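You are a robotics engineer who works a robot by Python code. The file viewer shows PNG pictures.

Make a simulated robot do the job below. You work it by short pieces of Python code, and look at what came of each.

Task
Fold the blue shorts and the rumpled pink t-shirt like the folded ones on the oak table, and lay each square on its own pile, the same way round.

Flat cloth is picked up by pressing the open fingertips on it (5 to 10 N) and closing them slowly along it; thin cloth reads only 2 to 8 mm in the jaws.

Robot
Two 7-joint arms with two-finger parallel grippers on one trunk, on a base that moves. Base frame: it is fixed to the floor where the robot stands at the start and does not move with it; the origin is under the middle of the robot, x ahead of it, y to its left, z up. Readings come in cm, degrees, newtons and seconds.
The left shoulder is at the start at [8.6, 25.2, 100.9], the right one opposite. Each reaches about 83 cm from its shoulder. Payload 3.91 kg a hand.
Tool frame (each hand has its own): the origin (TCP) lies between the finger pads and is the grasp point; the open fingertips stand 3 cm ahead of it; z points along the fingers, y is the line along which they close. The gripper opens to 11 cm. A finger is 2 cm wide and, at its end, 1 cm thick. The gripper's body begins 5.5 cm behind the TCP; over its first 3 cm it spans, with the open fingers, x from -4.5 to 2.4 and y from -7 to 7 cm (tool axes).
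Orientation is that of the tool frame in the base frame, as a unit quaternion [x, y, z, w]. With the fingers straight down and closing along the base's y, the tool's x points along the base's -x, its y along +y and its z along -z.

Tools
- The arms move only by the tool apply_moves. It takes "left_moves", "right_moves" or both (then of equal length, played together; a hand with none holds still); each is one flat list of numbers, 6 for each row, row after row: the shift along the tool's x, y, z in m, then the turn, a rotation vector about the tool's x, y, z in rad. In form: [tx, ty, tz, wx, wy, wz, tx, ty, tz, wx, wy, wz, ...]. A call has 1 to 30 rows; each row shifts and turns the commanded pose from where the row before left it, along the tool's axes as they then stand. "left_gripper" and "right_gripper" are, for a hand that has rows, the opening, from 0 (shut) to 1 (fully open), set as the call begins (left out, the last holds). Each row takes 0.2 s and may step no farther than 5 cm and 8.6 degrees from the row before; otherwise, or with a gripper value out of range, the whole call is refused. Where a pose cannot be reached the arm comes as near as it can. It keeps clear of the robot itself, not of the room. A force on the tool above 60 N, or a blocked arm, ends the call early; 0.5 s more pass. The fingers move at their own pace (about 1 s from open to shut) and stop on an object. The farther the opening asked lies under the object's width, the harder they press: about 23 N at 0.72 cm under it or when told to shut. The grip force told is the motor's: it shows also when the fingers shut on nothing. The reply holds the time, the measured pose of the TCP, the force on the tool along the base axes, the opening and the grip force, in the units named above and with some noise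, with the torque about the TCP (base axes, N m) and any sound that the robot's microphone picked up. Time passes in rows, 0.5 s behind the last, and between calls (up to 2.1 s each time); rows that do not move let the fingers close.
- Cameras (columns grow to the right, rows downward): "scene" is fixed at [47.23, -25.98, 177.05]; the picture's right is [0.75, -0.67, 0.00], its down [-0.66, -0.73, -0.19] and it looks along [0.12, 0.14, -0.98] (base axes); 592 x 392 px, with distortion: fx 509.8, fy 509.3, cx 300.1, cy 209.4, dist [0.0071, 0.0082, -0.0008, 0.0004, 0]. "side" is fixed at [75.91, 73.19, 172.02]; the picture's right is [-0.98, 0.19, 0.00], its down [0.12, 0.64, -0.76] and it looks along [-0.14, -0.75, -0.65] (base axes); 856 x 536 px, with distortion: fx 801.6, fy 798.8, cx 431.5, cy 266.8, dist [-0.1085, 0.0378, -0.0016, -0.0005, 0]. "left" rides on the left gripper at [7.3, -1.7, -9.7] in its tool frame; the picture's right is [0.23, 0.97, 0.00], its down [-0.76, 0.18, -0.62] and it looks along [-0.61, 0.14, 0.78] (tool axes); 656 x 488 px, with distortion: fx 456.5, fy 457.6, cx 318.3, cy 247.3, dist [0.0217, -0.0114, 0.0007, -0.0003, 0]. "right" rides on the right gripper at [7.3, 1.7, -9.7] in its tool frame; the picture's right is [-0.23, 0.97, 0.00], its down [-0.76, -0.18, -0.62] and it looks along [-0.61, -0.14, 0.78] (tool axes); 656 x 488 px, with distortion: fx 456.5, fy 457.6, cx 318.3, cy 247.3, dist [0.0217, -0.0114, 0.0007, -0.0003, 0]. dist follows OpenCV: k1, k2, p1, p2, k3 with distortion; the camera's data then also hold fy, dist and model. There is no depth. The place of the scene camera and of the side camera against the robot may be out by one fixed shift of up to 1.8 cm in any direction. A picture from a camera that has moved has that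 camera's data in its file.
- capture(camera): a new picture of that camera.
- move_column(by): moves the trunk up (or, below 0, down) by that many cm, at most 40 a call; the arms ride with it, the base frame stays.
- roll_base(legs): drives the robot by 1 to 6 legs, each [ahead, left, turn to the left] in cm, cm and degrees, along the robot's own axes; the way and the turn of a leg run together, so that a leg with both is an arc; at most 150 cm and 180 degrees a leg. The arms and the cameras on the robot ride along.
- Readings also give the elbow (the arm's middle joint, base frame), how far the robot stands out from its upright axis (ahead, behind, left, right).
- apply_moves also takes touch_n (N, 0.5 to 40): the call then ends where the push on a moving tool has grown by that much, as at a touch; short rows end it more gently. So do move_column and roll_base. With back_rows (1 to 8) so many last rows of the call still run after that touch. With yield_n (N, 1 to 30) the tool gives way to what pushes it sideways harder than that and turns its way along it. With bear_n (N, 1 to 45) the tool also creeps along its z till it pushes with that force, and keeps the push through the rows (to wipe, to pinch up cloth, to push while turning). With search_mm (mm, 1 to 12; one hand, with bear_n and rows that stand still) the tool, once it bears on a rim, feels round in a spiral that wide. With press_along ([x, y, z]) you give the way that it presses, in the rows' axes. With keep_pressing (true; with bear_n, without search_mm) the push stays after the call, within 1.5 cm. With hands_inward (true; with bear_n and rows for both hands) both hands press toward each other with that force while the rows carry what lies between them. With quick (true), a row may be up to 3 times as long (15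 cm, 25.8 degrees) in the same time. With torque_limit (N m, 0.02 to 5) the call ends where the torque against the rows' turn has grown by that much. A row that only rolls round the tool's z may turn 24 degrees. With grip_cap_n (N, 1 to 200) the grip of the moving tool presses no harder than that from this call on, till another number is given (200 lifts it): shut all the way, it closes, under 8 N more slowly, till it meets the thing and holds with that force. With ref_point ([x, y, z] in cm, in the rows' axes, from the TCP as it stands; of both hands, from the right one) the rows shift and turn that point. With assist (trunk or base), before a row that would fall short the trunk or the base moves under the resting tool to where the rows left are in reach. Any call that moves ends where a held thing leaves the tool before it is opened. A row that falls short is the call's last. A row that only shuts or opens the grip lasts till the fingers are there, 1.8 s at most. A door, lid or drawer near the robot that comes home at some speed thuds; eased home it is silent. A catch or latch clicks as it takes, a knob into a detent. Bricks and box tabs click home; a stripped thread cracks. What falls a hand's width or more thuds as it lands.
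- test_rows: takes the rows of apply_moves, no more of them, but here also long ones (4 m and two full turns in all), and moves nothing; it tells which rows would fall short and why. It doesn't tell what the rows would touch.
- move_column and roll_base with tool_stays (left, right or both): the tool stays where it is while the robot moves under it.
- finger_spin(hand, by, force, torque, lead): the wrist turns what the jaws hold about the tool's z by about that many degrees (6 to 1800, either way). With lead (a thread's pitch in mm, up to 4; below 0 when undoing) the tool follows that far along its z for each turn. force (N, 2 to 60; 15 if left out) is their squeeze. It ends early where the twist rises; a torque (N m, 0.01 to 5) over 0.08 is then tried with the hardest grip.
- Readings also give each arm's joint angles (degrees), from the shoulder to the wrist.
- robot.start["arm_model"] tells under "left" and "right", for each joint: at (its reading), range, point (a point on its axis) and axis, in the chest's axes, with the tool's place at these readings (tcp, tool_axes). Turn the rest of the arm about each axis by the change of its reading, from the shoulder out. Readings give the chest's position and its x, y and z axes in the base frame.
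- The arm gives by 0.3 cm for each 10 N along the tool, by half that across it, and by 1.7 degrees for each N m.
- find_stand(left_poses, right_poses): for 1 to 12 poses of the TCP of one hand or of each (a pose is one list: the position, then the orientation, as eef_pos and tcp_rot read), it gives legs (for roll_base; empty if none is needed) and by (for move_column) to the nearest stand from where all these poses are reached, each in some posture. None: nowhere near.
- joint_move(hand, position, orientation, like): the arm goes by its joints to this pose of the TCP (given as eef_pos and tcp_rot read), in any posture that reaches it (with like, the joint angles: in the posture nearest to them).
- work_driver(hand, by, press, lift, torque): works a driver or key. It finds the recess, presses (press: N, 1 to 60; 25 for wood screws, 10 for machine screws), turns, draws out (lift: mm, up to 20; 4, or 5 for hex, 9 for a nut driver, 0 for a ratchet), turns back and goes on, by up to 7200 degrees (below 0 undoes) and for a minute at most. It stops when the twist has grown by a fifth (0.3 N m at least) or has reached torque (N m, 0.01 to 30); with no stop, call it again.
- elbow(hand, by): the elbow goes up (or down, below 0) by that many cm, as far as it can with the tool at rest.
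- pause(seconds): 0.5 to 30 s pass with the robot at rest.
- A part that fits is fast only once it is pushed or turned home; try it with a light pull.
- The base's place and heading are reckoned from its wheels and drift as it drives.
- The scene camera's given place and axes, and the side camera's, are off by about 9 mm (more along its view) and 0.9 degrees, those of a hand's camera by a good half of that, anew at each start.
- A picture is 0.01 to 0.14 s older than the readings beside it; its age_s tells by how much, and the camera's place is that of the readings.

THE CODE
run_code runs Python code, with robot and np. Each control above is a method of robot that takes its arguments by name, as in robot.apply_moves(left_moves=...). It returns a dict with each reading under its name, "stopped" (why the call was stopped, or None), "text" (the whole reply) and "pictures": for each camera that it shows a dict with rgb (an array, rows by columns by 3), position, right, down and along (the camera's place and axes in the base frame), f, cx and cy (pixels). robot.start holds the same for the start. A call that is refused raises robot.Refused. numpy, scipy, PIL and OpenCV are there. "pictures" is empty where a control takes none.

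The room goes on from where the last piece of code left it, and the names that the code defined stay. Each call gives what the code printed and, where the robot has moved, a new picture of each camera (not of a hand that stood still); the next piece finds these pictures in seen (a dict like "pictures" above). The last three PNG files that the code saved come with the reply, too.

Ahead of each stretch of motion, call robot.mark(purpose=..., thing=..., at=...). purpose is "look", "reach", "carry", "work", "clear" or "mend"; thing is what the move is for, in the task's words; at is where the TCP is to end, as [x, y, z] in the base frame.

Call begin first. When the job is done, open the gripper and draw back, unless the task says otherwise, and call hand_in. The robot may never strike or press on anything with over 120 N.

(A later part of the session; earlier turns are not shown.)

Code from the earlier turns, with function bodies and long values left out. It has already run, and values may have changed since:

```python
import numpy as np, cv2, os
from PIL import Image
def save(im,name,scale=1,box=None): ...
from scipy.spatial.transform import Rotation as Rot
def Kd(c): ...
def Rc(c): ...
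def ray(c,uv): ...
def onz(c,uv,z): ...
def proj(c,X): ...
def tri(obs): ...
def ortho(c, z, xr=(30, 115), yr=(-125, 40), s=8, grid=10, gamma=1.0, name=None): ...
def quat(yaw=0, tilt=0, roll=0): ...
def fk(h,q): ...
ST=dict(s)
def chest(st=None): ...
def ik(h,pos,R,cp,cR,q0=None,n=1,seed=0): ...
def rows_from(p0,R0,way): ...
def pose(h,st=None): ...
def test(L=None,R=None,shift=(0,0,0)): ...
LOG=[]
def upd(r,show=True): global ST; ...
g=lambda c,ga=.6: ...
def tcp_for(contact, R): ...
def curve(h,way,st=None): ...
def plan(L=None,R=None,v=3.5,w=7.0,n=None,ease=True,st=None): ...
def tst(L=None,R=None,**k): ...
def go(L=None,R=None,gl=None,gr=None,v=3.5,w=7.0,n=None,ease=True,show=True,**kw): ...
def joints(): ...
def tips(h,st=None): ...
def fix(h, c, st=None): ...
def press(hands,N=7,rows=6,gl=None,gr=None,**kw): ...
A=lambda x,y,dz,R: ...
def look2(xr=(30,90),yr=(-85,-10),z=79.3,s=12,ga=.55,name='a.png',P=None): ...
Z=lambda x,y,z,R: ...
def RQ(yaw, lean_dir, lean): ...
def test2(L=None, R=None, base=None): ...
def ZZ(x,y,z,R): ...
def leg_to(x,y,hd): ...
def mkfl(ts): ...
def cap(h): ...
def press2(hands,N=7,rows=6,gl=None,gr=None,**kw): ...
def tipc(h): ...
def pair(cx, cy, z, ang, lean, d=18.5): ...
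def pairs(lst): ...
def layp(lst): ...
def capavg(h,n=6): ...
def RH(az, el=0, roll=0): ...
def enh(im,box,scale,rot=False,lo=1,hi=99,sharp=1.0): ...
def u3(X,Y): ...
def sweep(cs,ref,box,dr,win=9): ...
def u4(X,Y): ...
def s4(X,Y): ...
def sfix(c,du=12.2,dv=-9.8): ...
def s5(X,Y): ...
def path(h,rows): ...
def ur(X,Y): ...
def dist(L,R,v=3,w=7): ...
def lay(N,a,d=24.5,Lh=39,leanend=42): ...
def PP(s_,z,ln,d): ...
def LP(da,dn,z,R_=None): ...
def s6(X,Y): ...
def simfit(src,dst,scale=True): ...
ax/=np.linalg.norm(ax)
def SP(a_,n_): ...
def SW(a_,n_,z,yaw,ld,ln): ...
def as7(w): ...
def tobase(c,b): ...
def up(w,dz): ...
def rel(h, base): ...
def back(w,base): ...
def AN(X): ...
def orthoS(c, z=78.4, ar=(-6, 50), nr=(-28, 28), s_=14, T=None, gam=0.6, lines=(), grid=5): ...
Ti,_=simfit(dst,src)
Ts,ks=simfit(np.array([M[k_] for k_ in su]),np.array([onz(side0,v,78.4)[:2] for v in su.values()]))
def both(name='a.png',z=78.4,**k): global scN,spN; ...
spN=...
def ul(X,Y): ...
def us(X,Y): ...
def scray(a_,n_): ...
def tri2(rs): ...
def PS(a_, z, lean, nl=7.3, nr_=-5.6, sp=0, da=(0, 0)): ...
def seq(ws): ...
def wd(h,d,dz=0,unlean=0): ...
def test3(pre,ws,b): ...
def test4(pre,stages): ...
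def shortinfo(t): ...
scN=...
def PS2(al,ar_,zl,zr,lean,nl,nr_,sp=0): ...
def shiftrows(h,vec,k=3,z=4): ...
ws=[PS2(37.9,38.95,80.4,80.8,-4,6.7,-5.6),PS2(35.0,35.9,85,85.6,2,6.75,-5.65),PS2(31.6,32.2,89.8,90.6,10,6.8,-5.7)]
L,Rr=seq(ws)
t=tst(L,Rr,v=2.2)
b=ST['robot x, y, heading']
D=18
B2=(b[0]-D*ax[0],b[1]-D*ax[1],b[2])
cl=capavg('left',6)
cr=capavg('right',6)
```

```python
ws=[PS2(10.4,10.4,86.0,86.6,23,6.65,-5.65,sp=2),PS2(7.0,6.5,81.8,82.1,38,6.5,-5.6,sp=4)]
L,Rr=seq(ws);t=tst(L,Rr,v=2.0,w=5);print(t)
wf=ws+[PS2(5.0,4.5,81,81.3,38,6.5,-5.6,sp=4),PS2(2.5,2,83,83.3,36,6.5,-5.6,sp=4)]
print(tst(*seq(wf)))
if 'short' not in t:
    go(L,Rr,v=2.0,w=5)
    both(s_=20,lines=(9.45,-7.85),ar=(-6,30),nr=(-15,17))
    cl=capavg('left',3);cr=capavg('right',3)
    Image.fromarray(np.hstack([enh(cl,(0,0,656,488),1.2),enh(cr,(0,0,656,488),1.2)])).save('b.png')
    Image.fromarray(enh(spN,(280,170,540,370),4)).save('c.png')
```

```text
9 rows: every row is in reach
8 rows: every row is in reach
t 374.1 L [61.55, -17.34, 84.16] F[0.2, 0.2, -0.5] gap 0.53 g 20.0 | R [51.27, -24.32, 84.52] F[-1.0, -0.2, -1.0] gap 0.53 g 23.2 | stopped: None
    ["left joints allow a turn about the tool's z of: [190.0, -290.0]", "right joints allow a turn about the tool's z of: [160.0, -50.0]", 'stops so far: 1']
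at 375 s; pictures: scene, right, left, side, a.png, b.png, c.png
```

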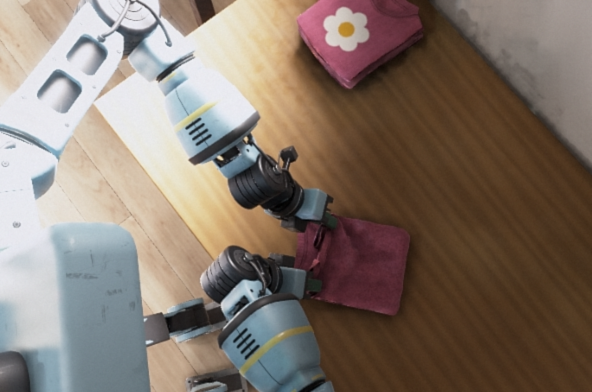

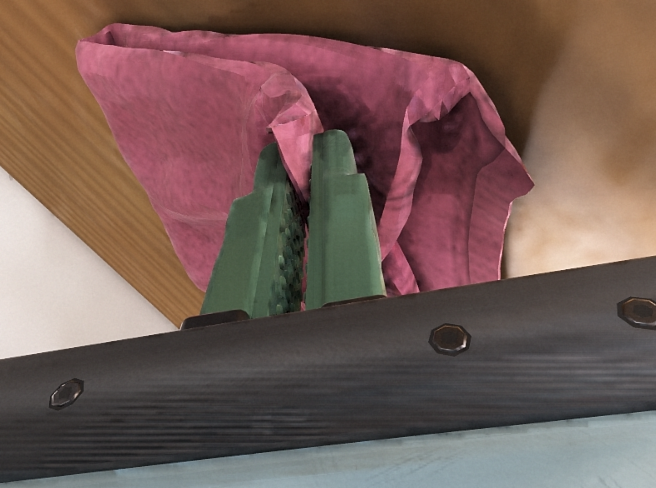

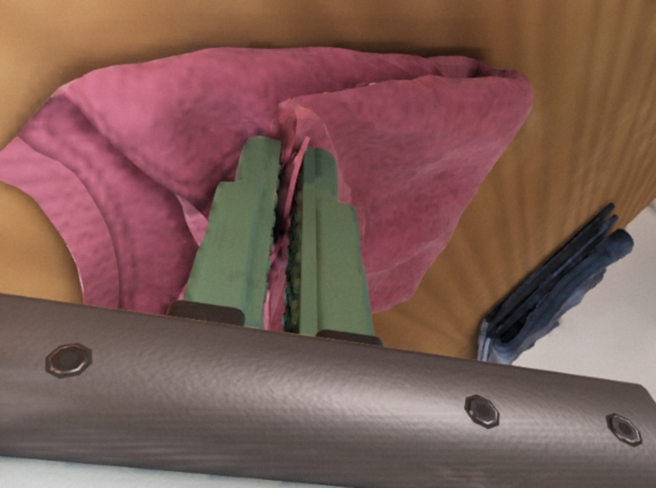

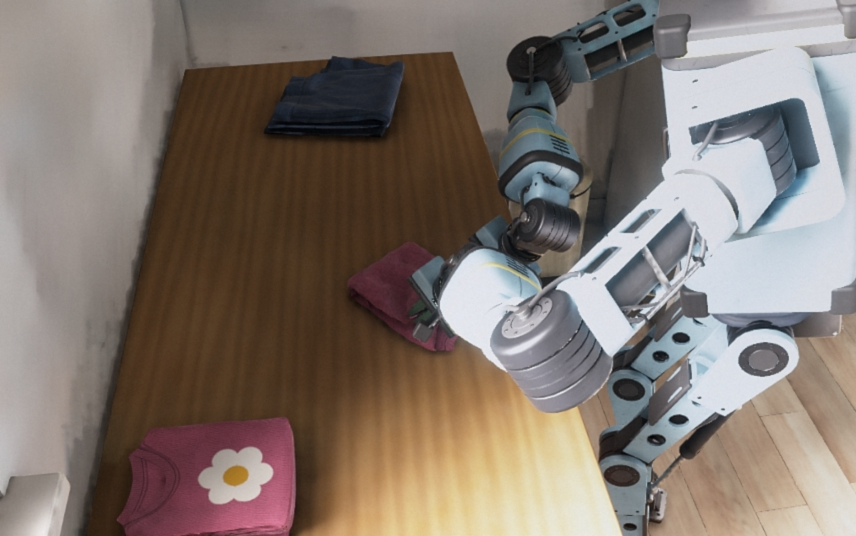

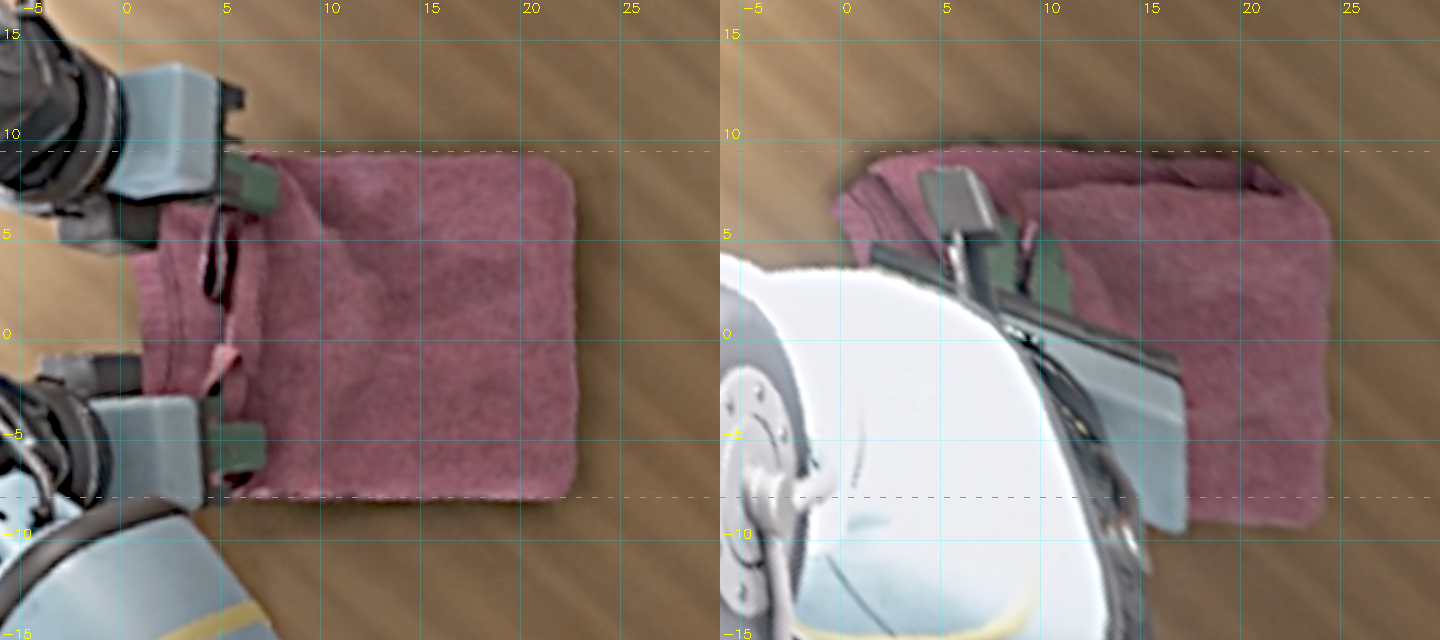

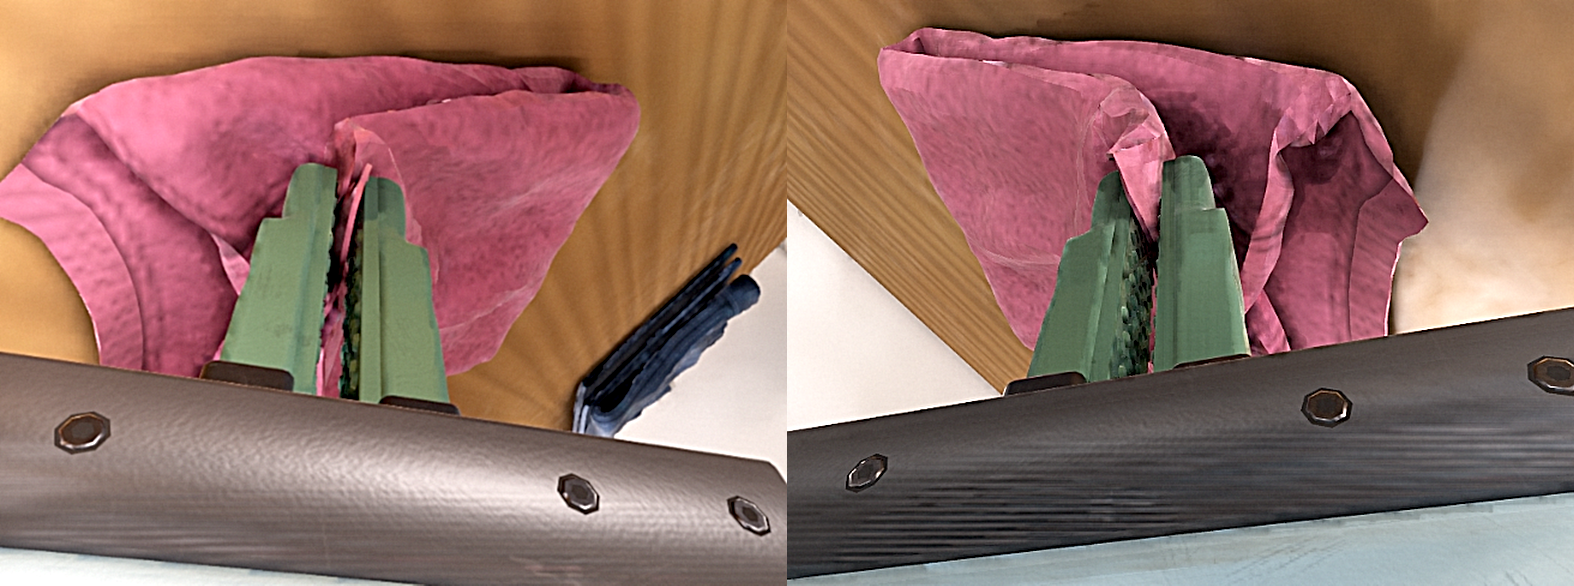

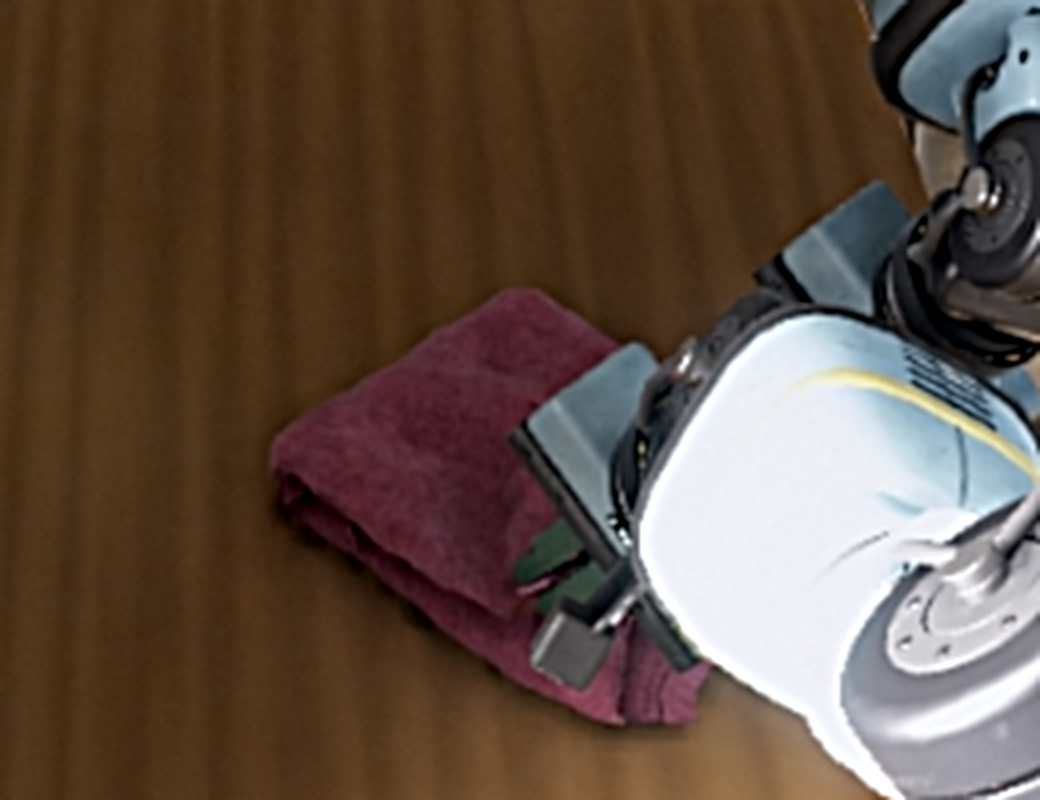

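```python
ws=[PS2(5.7,5.3,80.9,81.3,40,6.5,-5.6,sp=4)]
L,Rr=seq(ws);t=tst(L,Rr,v=.7,w=3);print(t)
wf=[PS2(4.0,3.6,82,82.4,40,6.5,-5.6,sp=4),PS2(2.0,1.6,83.6,84,36,6.6,-5.7,sp=4),PS2(1.5,1.3,87.5,87.8,24,6.8,-5.8,sp=3)]
t2=tst(*seq(ws+wf),v=1.5,w=5);print(t2)
if 'short' not in t+t2:
    go(L,Rr,v=.7,w=3)
    robot.mark(purpose='clear',thing='pink t-shirt: hem',at=[float(x) for x in wf[-1][0][0].round(1)])
    upd(robot.apply_moves(left_moves=[0.]*6,right_moves=[0.]*6,left_gripper=1.8/11,right_gripper=1.8/11))
    go(*seq(wf),v=1.5,w=5)
    both(s_=20,lines=(9.45,-7.85),ar=(-6,30),nr=(-15,17))
    cl=capavg('left',3);cr=capavg('right',3)
    Image.fromarray(np.hstack([enh(cl,(0,0,656,488),1.2),enh(cr,(0,0,656,488),1.2)])).save('b.png')
    Image.fromarray(enh(spN,(280,170,540,370),4)).save('c.png')
```

```text
5 rows: every row is in reach
9 rows: every row is in reach
t 375.9 L [60.77, -16.2, 83.15] F[0.1, -0.6, -0.4] gap 0.53 g 20.2 | R [50.34, -23.35, 83.54] F[-1.2, -0.3, -1.2] gap 0.53 g 22.9 | stopped: None
    ["left joints allow a turn about the tool's z of: [190.0, -290.0]", "right joints allow a turn about the tool's z of: [160.0, -20.0]", 'stops so far: 1']
t 381.3 L [60.76, -16.18, 83.13] F[0.5, -0.3, -0.4] gap 1.83 g 0.1 | R [50.34, -23.35, 83.53] F[-1.3, -0.4, -1.3] gap 1.83 g 0.0 | stopped: None
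    ["left joints allow a turn about the tool's z of: [190.0, -290.0]", "right joints allow a turn about the tool's z of: [160.0, -20.0]", 'stops so far: 1']
t 383.4 L [58.83, -13.36, 90.28] F[0.1, 0.1, 0.0] gap 1.83 g 0.0 | R [48.31, -20.66, 90.5] F[-0.9, 0.0, -0.4] gap 1.83 g 0.1 | stopped: None
    ["left joints allow a turn about the tool's z of: [150.0, -290.0]", "right joints allow a turn about the tool's z of: [140.0, -120.0]", 'stops so far: 1']
at 383 s; pictures: scene, right, left, side, a.png, b.png, c.png
```

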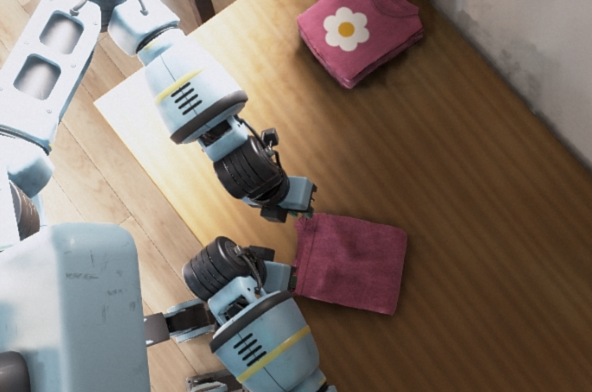

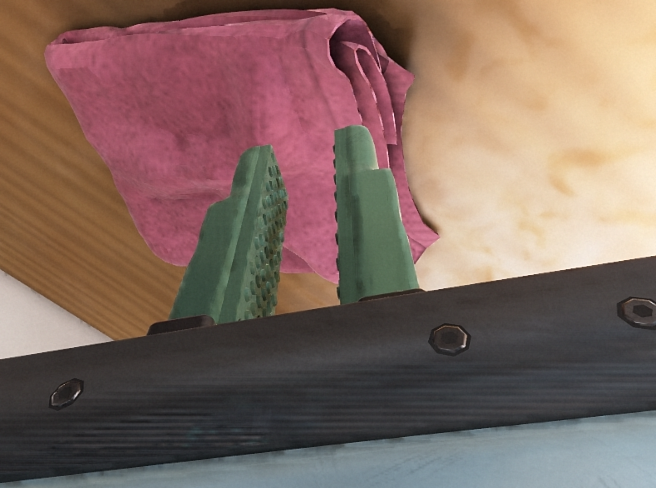

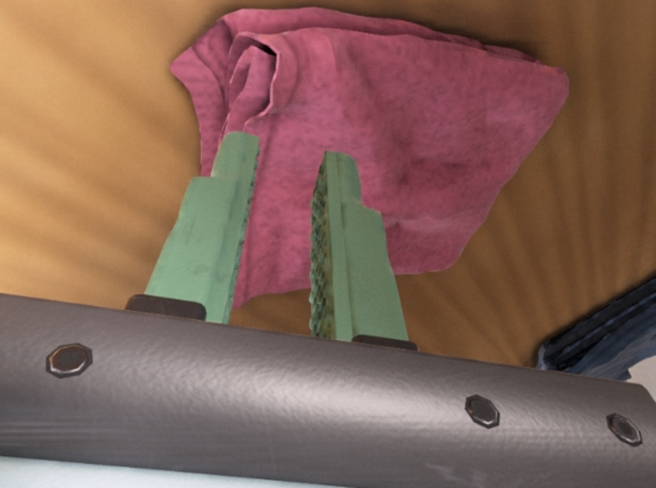

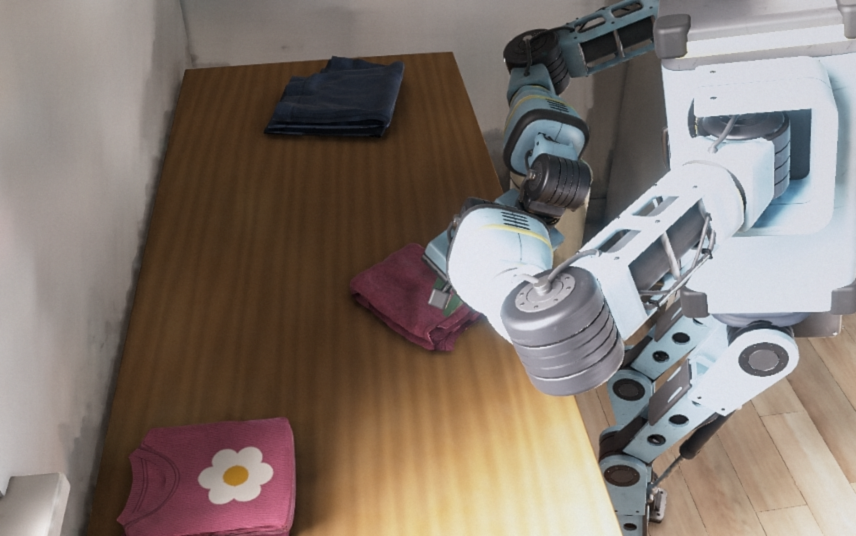

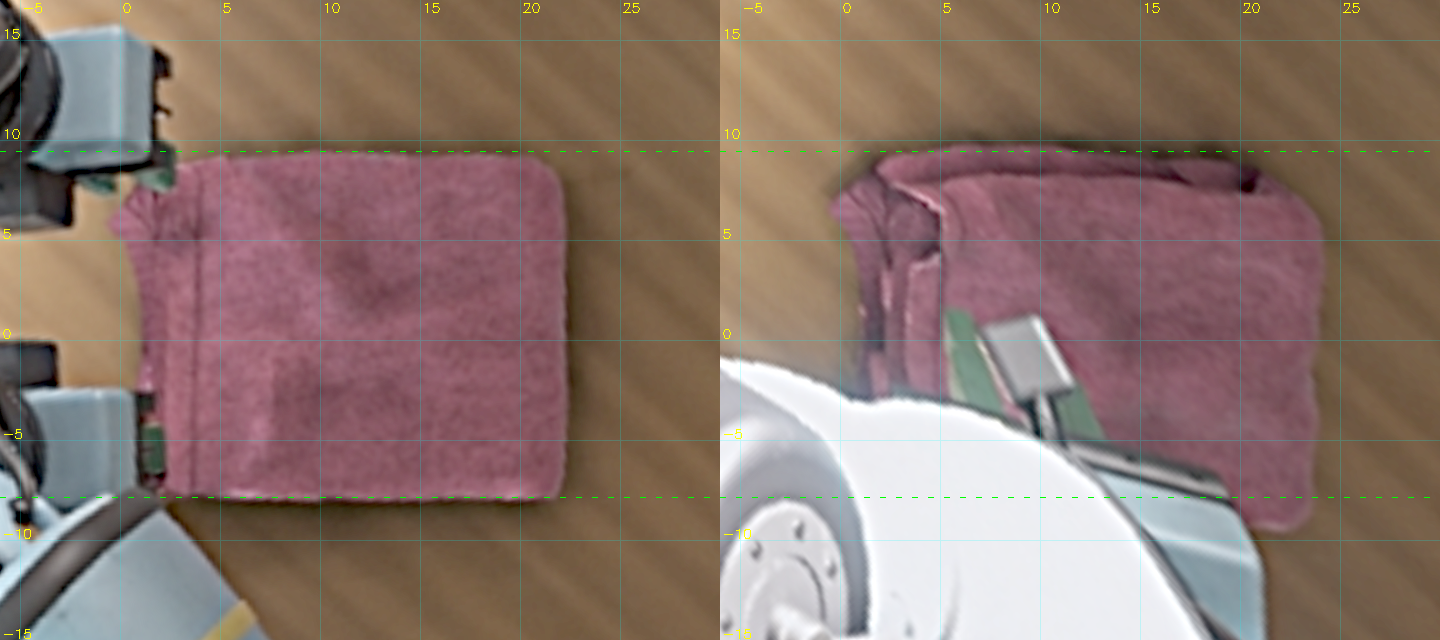

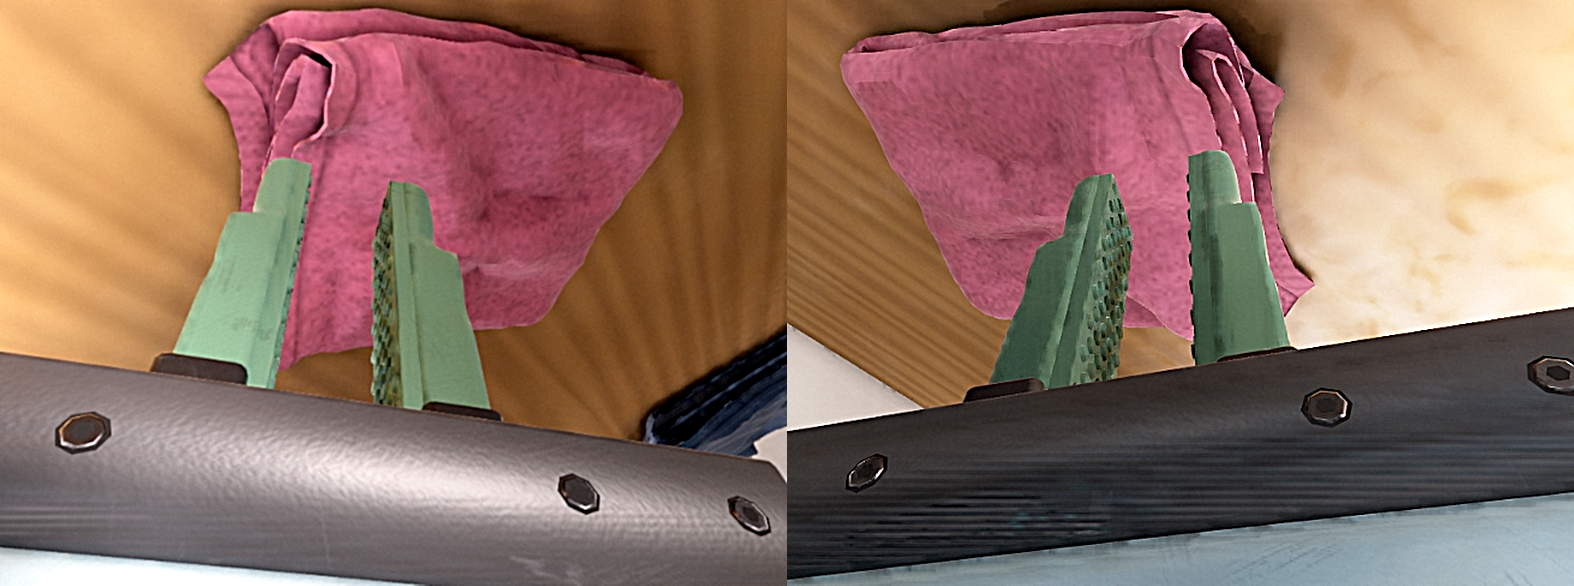

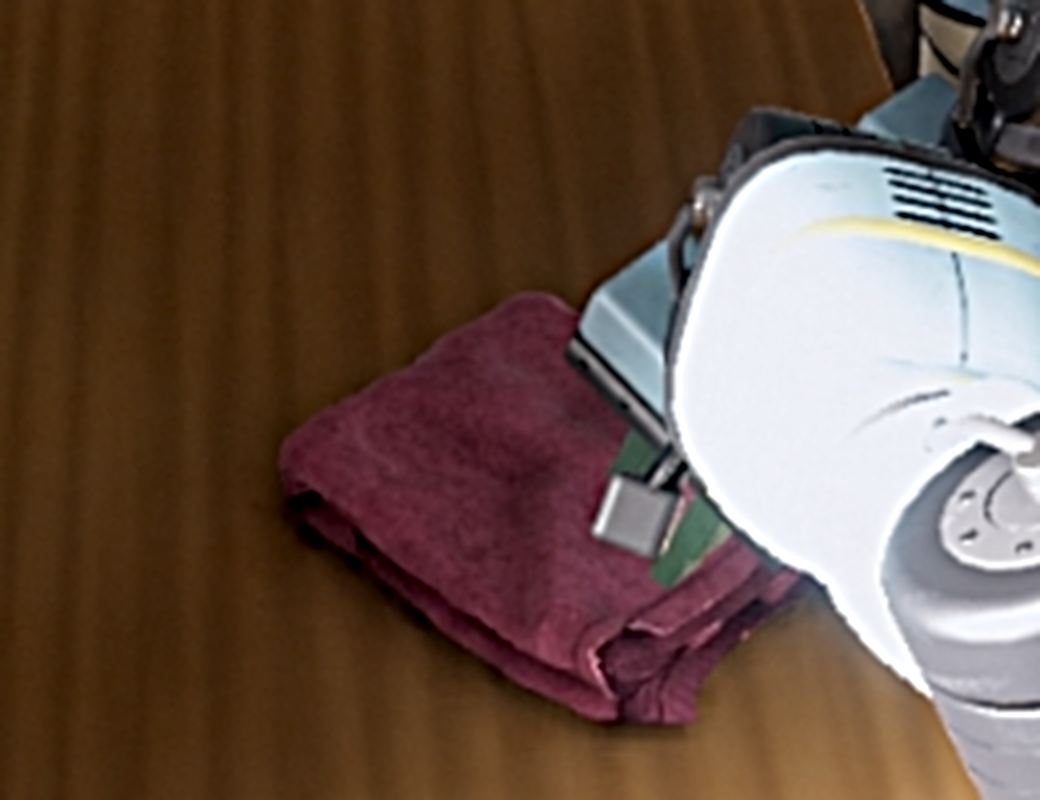

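```python
P=robot.start['pictures'];print(P.keys(),robot.start['stands out'],robot.start['left_eef_pos'],robot.start['right_eef_pos'])
Image.fromarray(np.hstack([enh(P['left'],(0,0,656,488),1.2),enh(P['right'],(0,0,656,488),1.2)])).save('a.png')
Image.fromarray(np.vstack([cv2.resize(P['scene']['rgb'],(1184,784)),cv2.resize(P['side']['rgb'],(1184,741))])).save('b.png')
seenb=[]
for r in LOG:
    b=r.get('robot x, y, heading');k=(tuple(np.round(b,0)),tuple(np.round(r.get('trunk travel left (down, up)',[0,0]),-1)))
    if not seenb or seenb[-1]!=k: seenb.append(k);print(r.get('clock'),b,r.get('trunk travel left (down, up)'),r.get('stands out'),r.get('chest position'),r.get('stopped'))
print(robot.start['text'][:1500])
```

```text
dict_keys(['scene', 'right', 'left', 'side']) [54.0, 32.0, 33.0, 60.0] [49.97, -1.74, 101.68] [35.36, -36.29, 110.76]
4.5 [23.94, -44.77, 0.5] [-26.8, 24.6] [54.0, 32.0, 33.0, 60.0] [30.84, -44.83, 102.05] None
29.5 [-0.8, -43.92, 0.3] [-26.8, 24.6] [64.0, 32.0, 50.0, 53.0] [6.19, -43.66, 102.03] None
60.4 [14.1, -72.53, -12.7] [-27.0, 24.4] [44.0, 32.0, 77.0, 64.0] [20.72, -73.91, 102.21] None
92.0 [14.1, -72.54, -12.7] [-40.0, 11.4] [67.0, 29.0, 43.0, 64.0] [18.47, -73.4, 114.46] None
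94.4 [15.26, -55.58, -0.3] [-39.9, 11.5] [67.0, 29.0, 43.0, 64.0] [19.55, -55.56, 114.48] None
124.8 [15.87, -75.73, -3.7] [-39.9, 11.5] [58.0, 29.0, 35.0, 51.0] [20.44, -75.87, 114.49] stopped in leg 1: the robot was blocked (the scanner: something stands in the base's way); the commanded pose is now the measured one
136.5 [15.87, -75.73, -3.7] [-47.9, 3.5] [66.0, 28.0, 31.0, 56.0] [17.05, -75.68, 123.1] None
151.0 [11.6, -20.9, -0.8] [-48.0, 3.5] [41.0, 28.0, 32.0, 58.0] [12.58, -20.62, 123.12] None
157.1 [16.27, -13.8, -0.8] [-47.9, 3.5] [52.0, 28.0, 65.0, 42.0] [17.09, -13.7, 123.12] None
237.5 [17.65, -15.84, -36.1] [-47.9, 3.5] [58.0, 28.0, 44.0, 47.0] [18.55, -16.73, 123.07] None
263.8 [23.85, -42.64, 14.9] [-48.0, 3.5] [66.0, 28.0, 44.0, 42.0] [25.16, -42.25, 123.13] None
362.9 [24.65, -31.02, -26.7] [-48.1, 3.4] [64.0, 28.0, 40.0, 32.0] [25.8, -31.58, 123.2] None
371.8 [13.66, -16.75, -26.5] [-48.0, 3.4] [55.0, 28.0, 51.0, 31.0] [15.31, -17.02, 123.22] None
374.1 [13.64, -16.73, -26.6] [-48.0, 3.4] [45.0, 28.0, 59.0, 32.0] [15.35, -17.05, 123.22] None
383.4 [13.64, -16.73, -26.5] [-48.0, 3.4] [42.0, 28.0, 61.0, 32.0] [15.34, -17.05, 123.21] None
clock: 0.0
left_eef_pos: [49.97, -1.74, 101.68]
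left_tcp_rot: [-0.003, 1.0, 0.0, 0.003]
left_wrist_force: [0.0, 0.0, 0.0]
left_moment: [0.0, 0.0, 0.0]
left_finger_gap: 11.0
left_grip_force: 0.0
left_joint angles: [151.7, 7.4, -91.1, 79.3, 115.2, -96.8, 73.5]
left_elbow: [38.49, 26.48, 115.71]
right_eef_pos: [35.36, -36.29, 110.76]
right_tcp_rot: [0.001, 1.0, -0.003, 0.001]
right_wrist_force: [0.0, 0.0, 0.0]
right_moment: [0.0, 0.0, 0.0]
right_finger_gap: 11.0
right_grip_force: 0.1
right_joint angles: [38.6, 124.9, 29.5, 111.9, 135.3, -102.2, 35.6]
right_elbow: [10.01, -51.59, 121.3]
trunk travel left (down, up): [-26.8, 24.6]
robot x, y, heading: [-0.11, -0.06, 0.1]
stands out: [54.0, 32.0, 33.0, 60.0]
chest position: [6.97, -0.01, 102.03]
chest axes: [[0.8166, 0.0, -0.5772], [0.0, 1.0, 0.0], [0.5772, 0.0, 0.8166]]
at 383 s; pictures: a.png, b.png
```

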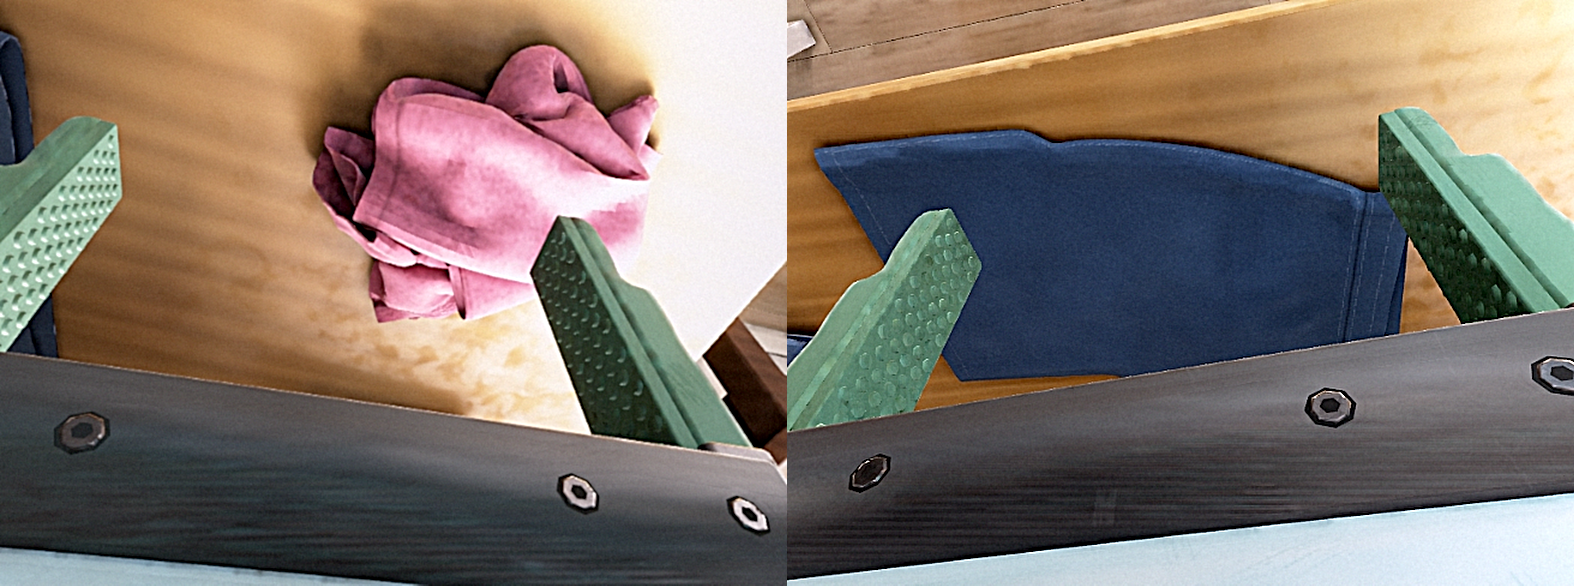

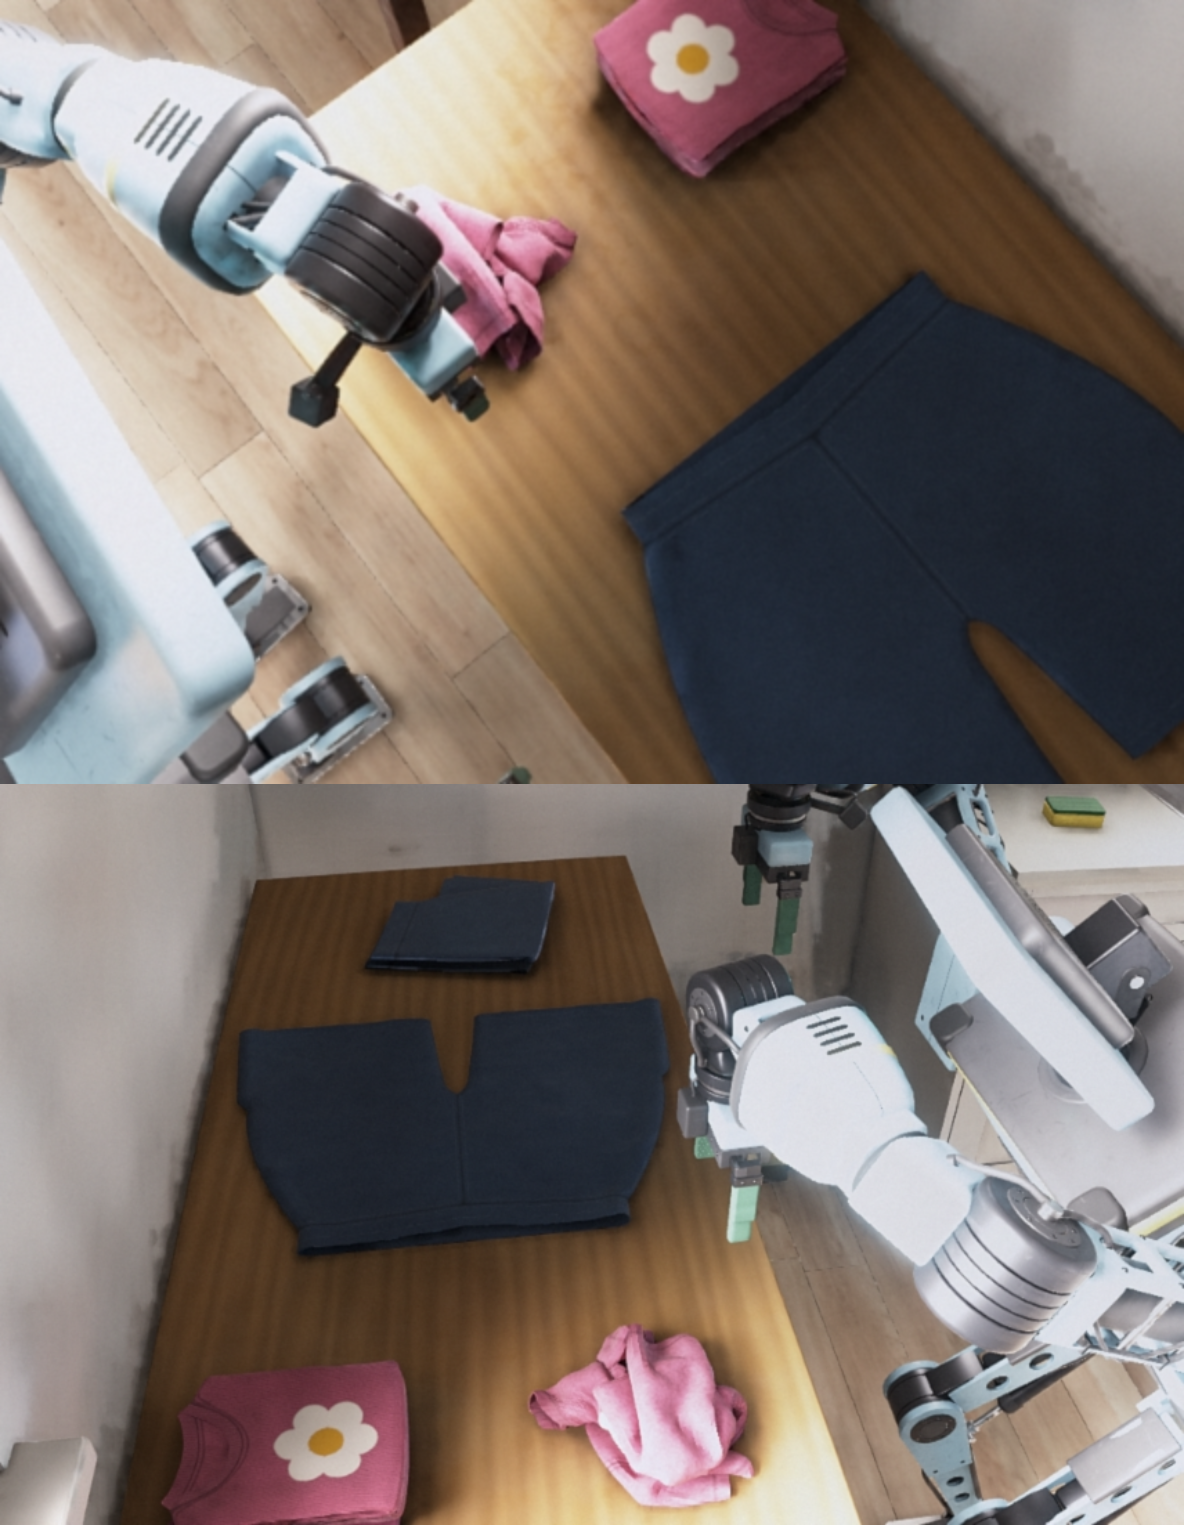

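```python
sp_=capavg('side',12);sc_=capavg('scene',12)
Image.fromarray(enh(sp_,(0,380,200,536),5)).save('a.png')
b=ST['robot x, y, heading']
def inb(p):
    d=np.array(p[:2])-b[:2];h=np.radians(b[2]);return np.round([d[0]*np.cos(h)+d[1]*np.sin(h),-d[0]*np.sin(h)+d[1]*np.cos(h),p[2]],1)
print('foot',inb(onz(sc_,(229,312),2)),inb(onz(sc_,(246,378),2)))
for z in(40,45,50,55): print('knee',z,inb(onz(sc_,(200,315),z)),inb(onz(sp_,(603,468),z)))
for u in[(68,485),(61,474),(10,477),(58,535)]:
    d=ray(sp_,u);d=d[1] if isinstance(d,tuple) else d
    o=np.array(sp_['position'],float)
    print(u,[np.round(o+d*(x-o[0])/d[0],1).tolist() for x in(103,106,109)])
```

```text
foot [10.5 11.   2. ] [ 10.8 -11.2   2. ]
knee 40 [ 8.1 11.3 40. ] [ 8.4  8.8 40. ]
knee 45 [ 9.1 11.2 45. ] [ 8.7 12.6 45. ]
knee 50 [10. 11. 50.] [ 8.9 16.3 50. ]
knee 55 [11.  10.8 55. ] [ 9.2 20.1 55. ]
(68, 485) [[[103.0, 100.3, 199.1]], [[106.0, 103.3, 202.1]], [[109.0, 106.3, 205.1]]]
(61, 474) [[[103.0, 100.3, 199.1]], [[106.0, 103.3, 202.1]], [[109.0, 106.3, 205.1]]]
(10, 477) [[[103.0, 100.3, 199.1]], [[106.0, 103.3, 202.1]], [[109.0, 106.3, 205.1]]]
(58, 535) [[[103.0, 100.3, 199.1]], [[106.0, 103.3, 202.1]], [[109.0, 106.3, 205.1]]]
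at 383 s; pictures: a.png
```

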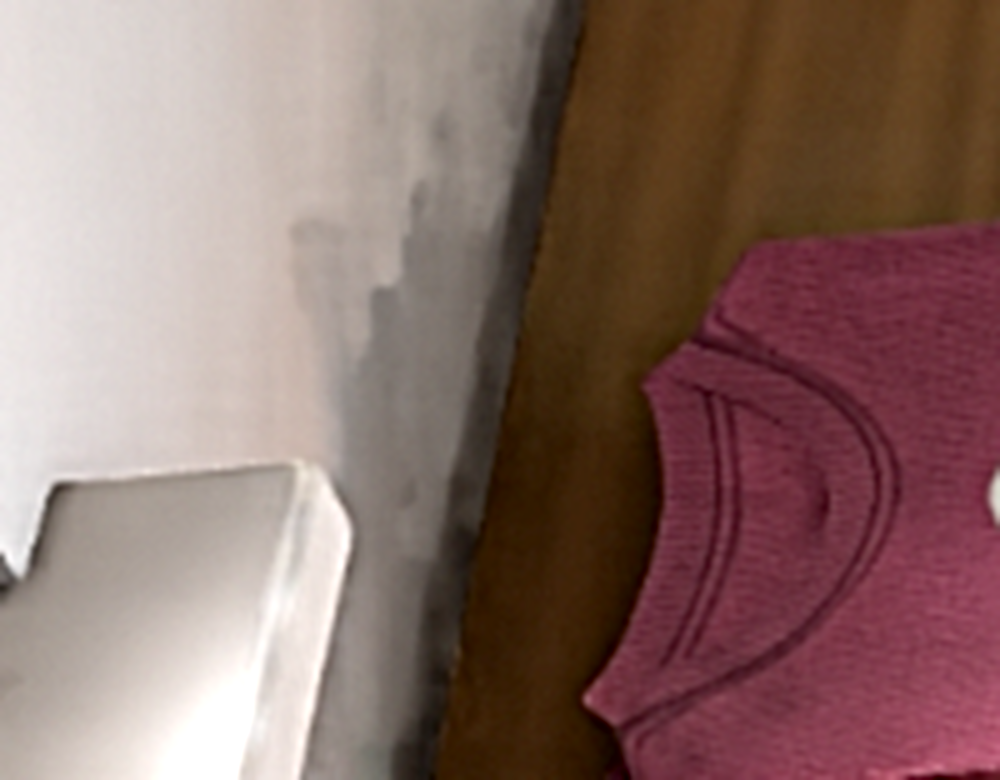

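```python
o=np.array(sp_['position'],float)
print('table back edge',[onz(sp_,u,77.8).round(1).tolist() for u in[(116,382),(102,450),(88,534)]])
for xw in(109,110,111,112):
    d=ray(sp_,(10.5,477))[0];p=o+d*(xw-o[0])/d[0]
    print(xw,p.round(1),'front top',onz(sp_,(61,472.5),p[2]).round(1),onz(sp_,(49,535),p[2]).round(1))
    f=onz(sp_,(61,472.5),p[2]);d=ray(sp_,(70.5,486))[0];print('   lower corner',(o+d*(f[1]-o[1])/d[1]).round(1))
# pile outline in both fixed cameras, robot frame via the shirt-area transforms
def orthoR(c,z,T,xr=(76,112),yr=(-8,24),s_=20,gam=.6,grid=2,marks=()):
    W=int((yr[1]-yr[0])*s_);H=int((xr[1]-xr[0])*s_)
    Y=yr[1]-(np.arange(W)+.5)/s_;X=xr[1]-(np.arange(H)+.5)/s_
    XX,YY=np.meshgrid(X,Y,indexing='ij');Q=np.stack([XX,YY],-1)
    if T: Q=T(Q)
    u=proj(c,np.c_[Q.reshape(-1,2),np.full(XX.size,z)]).reshape(H,W,2).astype(np.float32)
    im=cv2.remap(c['rgb'],u[...,0],u[...,1],cv2.INTER_CUBIC).astype(np.float32)
    im=np.clip(im+.8*(im-cv2.GaussianBlur(im,(0,0),s_*.5)),0,255);im=np.ascontiguousarray((255*(im/255)**gam).astype(np.uint8));ov=im.copy()
    for x in range(int(np.ceil(xr[0]/grid)*grid),int(xr[1])+1,grid):
        r=int((xr[1]-x)*s_);cv2.line(ov,(0,r),(W,r),(0,255,255),1)
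        for m_ in(im,ov):cv2.putText(m_,str(x),(2,r-2),0,.42,(255,255,0),1)
    for y in range(int(np.ceil(yr[0]/grid)*grid),int(yr[1])+1,grid):
        q=int((yr[1]-y)*s_);cv2.line(ov,(q,0),(q,H),(0,255,255),1)
        for m_ in(im,ov):cv2.putText(m_,str(y),(q+2,12),0,.42,(255,255,0),1)
    im=cv2.addWeighted(im,.85,ov,.15,0)
    for poly in marks:
        cv2.polylines(im,[np.array([[(yr[1]-y)*s_,(xr[1]-x)*s_] for x,y in poly]).round().astype(np.int32)],True,(0,255,0),1)
    return im
scP,spP=sc_,sp_
Image.fromarray(np.hstack([orthoR(sc_,83.7,Ti),orthoR(sp_,83.7,Ts)])).save('b.png')
```

```text
table back edge [[109.4, -17.5, 77.8], [110.1, -4.1, 77.8], [110.5, 9.9, 77.8]]
109 [109.   20.6 105.6] front top [103.9  20.9 105.6] [104.   28.1 105.6]
   lower corner [103.7  20.9 103.2]
110 [110.   19.  103.6] front top [104.8  19.3 103.6] [104.9  26.7 103.6]
   lower corner [104.5  19.3 101.1]
111 [111.   17.4 101.5] front top [105.6  17.7 101.5] [105.7  25.3 101.5]
   lower corner [105.4  17.7  99. ]
112 [112.   15.8  99.5] front top [106.4  16.1  99.5] [106.6  24.   99.5]
   lower corner [106.2  16.1  96.9]
at 383 s; pictures: b.png
```

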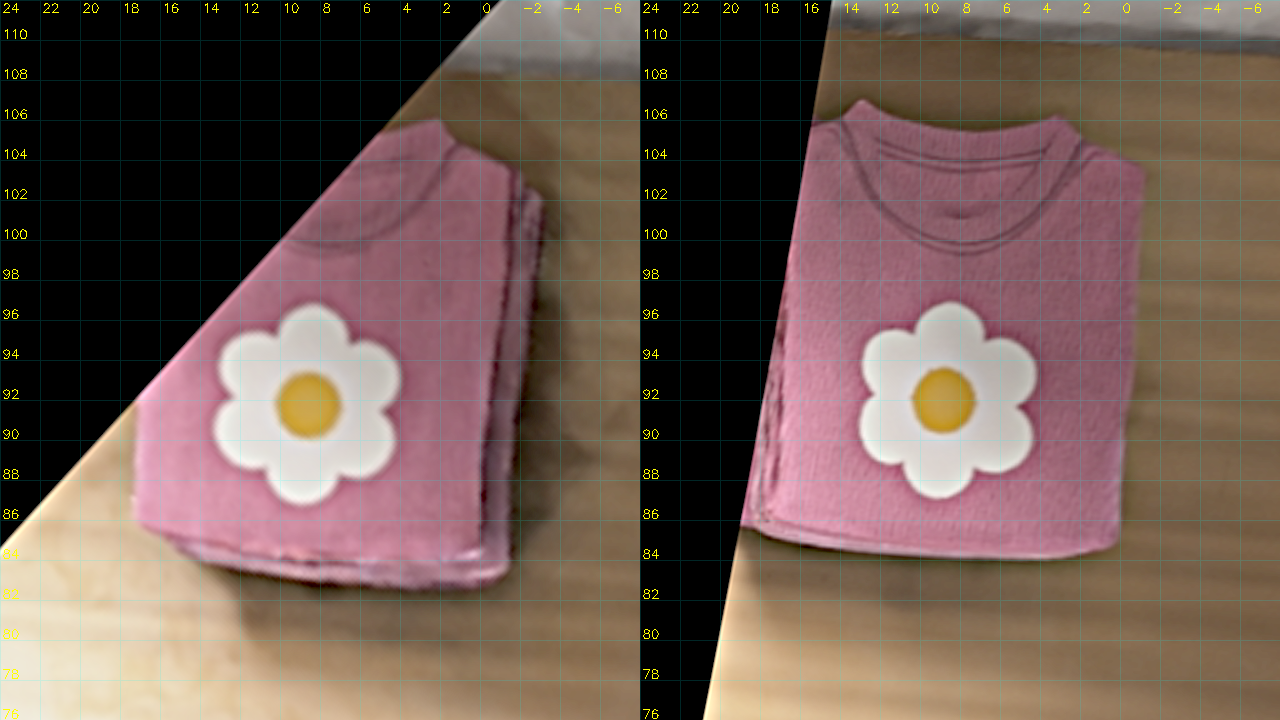

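```python
PA=-4.0;pax=np.array([np.cos(np.radians(PA)),np.sin(np.radians(PA))]);pnx=np.array([-pax[1],pax[0]])
PF=np.array([84.3,9.15])   # middle of the pile's fold edge
def PP(u,z,lean,v=0,d=11.9,sp=0,ang=None,du=0,dz=.3):
    # both hands over the pile: u from the fold edge toward the neck, v to the left; lean>0: fingers point to the wall
    an=PA if ang is None else ang;a_=np.array([np.cos(np.radians(an)),np.sin(np.radians(an))]);n_=np.array([-a_[1],a_[0]])
    c=PF+u*pax+v*pnx;out=[]
    for sg in(1,-1):
        R=Rot.from_rotvec(np.r_[n_,0]*np.radians(-lean))*Rot.from_rotvec(np.r_[a_,0]*np.radians(-sg*sp))*RQ(an-90*sg,an,0)
        q=c+sg*d/2*n_+sg*du/2*a_;out.append(ZZ(q[0],q[1],z+(dz if sg<0 else 0),R))
    return out
bN=ST['robot x, y, heading']
s1=[PS(12,88,6,nl=6.6,nr_=-5.4),PS(19.7,84,-10,nl=6.55,nr_=-5.35),PS(19.7,78.5,-10,nl=6.55,nr_=-5.35),PS(15,88,0,nl=6.55,nr_=-5.35),PS(11,101,12,nl=6.55,nr_=-5.35)]
for b3 in[(26,8,-4),(28,9,-4),(30,10,-4)]:
  for ln in(45,55,65):
    s2=[PP(3,106,35),PP(21,105.5,ln),PP(21.5,102,ln),PP(12,93,ln),PP(3.5,86.3,min(ln,55)),PP(-2,89,45)]
    print(b3,ln,test4(([],[]),[(s1,bN),(s2,b3)]))
```

```text
(26, 8, -4) 45 right : row 7, 8 (row 7: the arm is stretched; short by 0.7 cm and 0.0 degrees)
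(26, 8, -4) 55 every row is in reach
(26, 8, -4) 65 every row is in reach
(28, 9, -4) 45 every row is in reach
(28, 9, -4) 55 every row is in reach
(28, 9, -4) 65 every row is in reach
(30, 10, -4) 45 every row is in reach
(30, 10, -4) 55 every row is in reach
(30, 10, -4) 65 every row is in reach
at 383 s; pictures: scene, side
```

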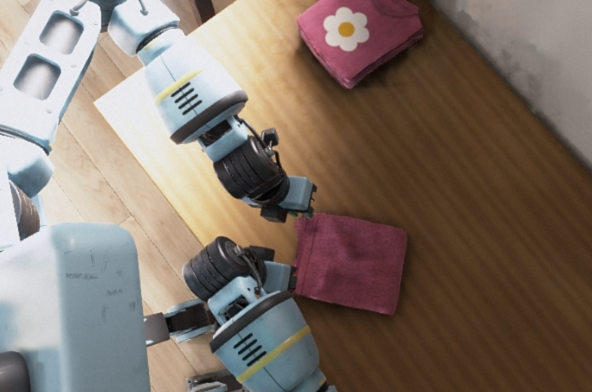

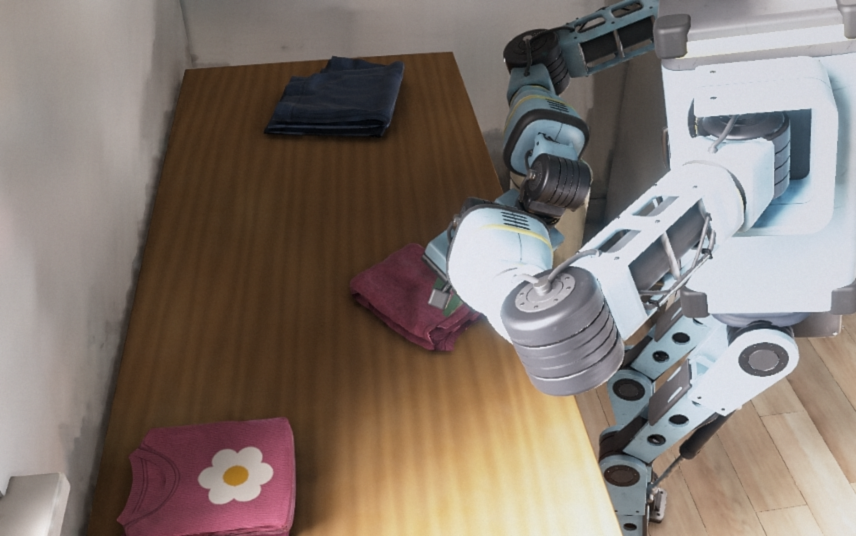

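```python
robot.mark(purpose='reach',thing='folded pink t-shirt: its cross fold',at=[float(x) for x in PS(19.7,78.5,-10)[0][0].round(1)])
ws=[PS2(11,11,87.5,87.8,7,6.6,-5.45),PS2(19.5,19.5,84,84.3,-10,6.5,-5.35)]
L,Rr=seq(ws);t=tst(L,Rr,v=3.2,w=6);print(t)
if 'short' not in t:
    go(L,Rr,gl=6,gr=6,v=3.2,w=6)
    cr=capavg('right',6);cl=capavg('left',6);scN=capavg('scene',8)
    Image.fromarray(np.hstack([orthoS(c,79.0,ar=(12,28),nr=(-12,14),s_=28,grid=2,T=T_) for c,T_ in((cl,None),(cr,None),(scN,Ti))])).save('a.png')
```

```text
9 rows: every row is in reach
t 385.6 L [70.12, -29.38, 86.91] F[0.4, 0.0, 0.3] gap 5.95 g 0.0 | R [60.64, -36.42, 87.3] F[-0.4, 0.4, 1.1] gap 6.04 g 0.1 | stopped: None
    ["left joints allow a turn about the tool's z of: [90.0, -240.0]", "right joints allow a turn about the tool's z of: [180.0, -160.0]", 'stops so far: 1']
at 386 s; pictures: scene, right, left, side, a.png
```

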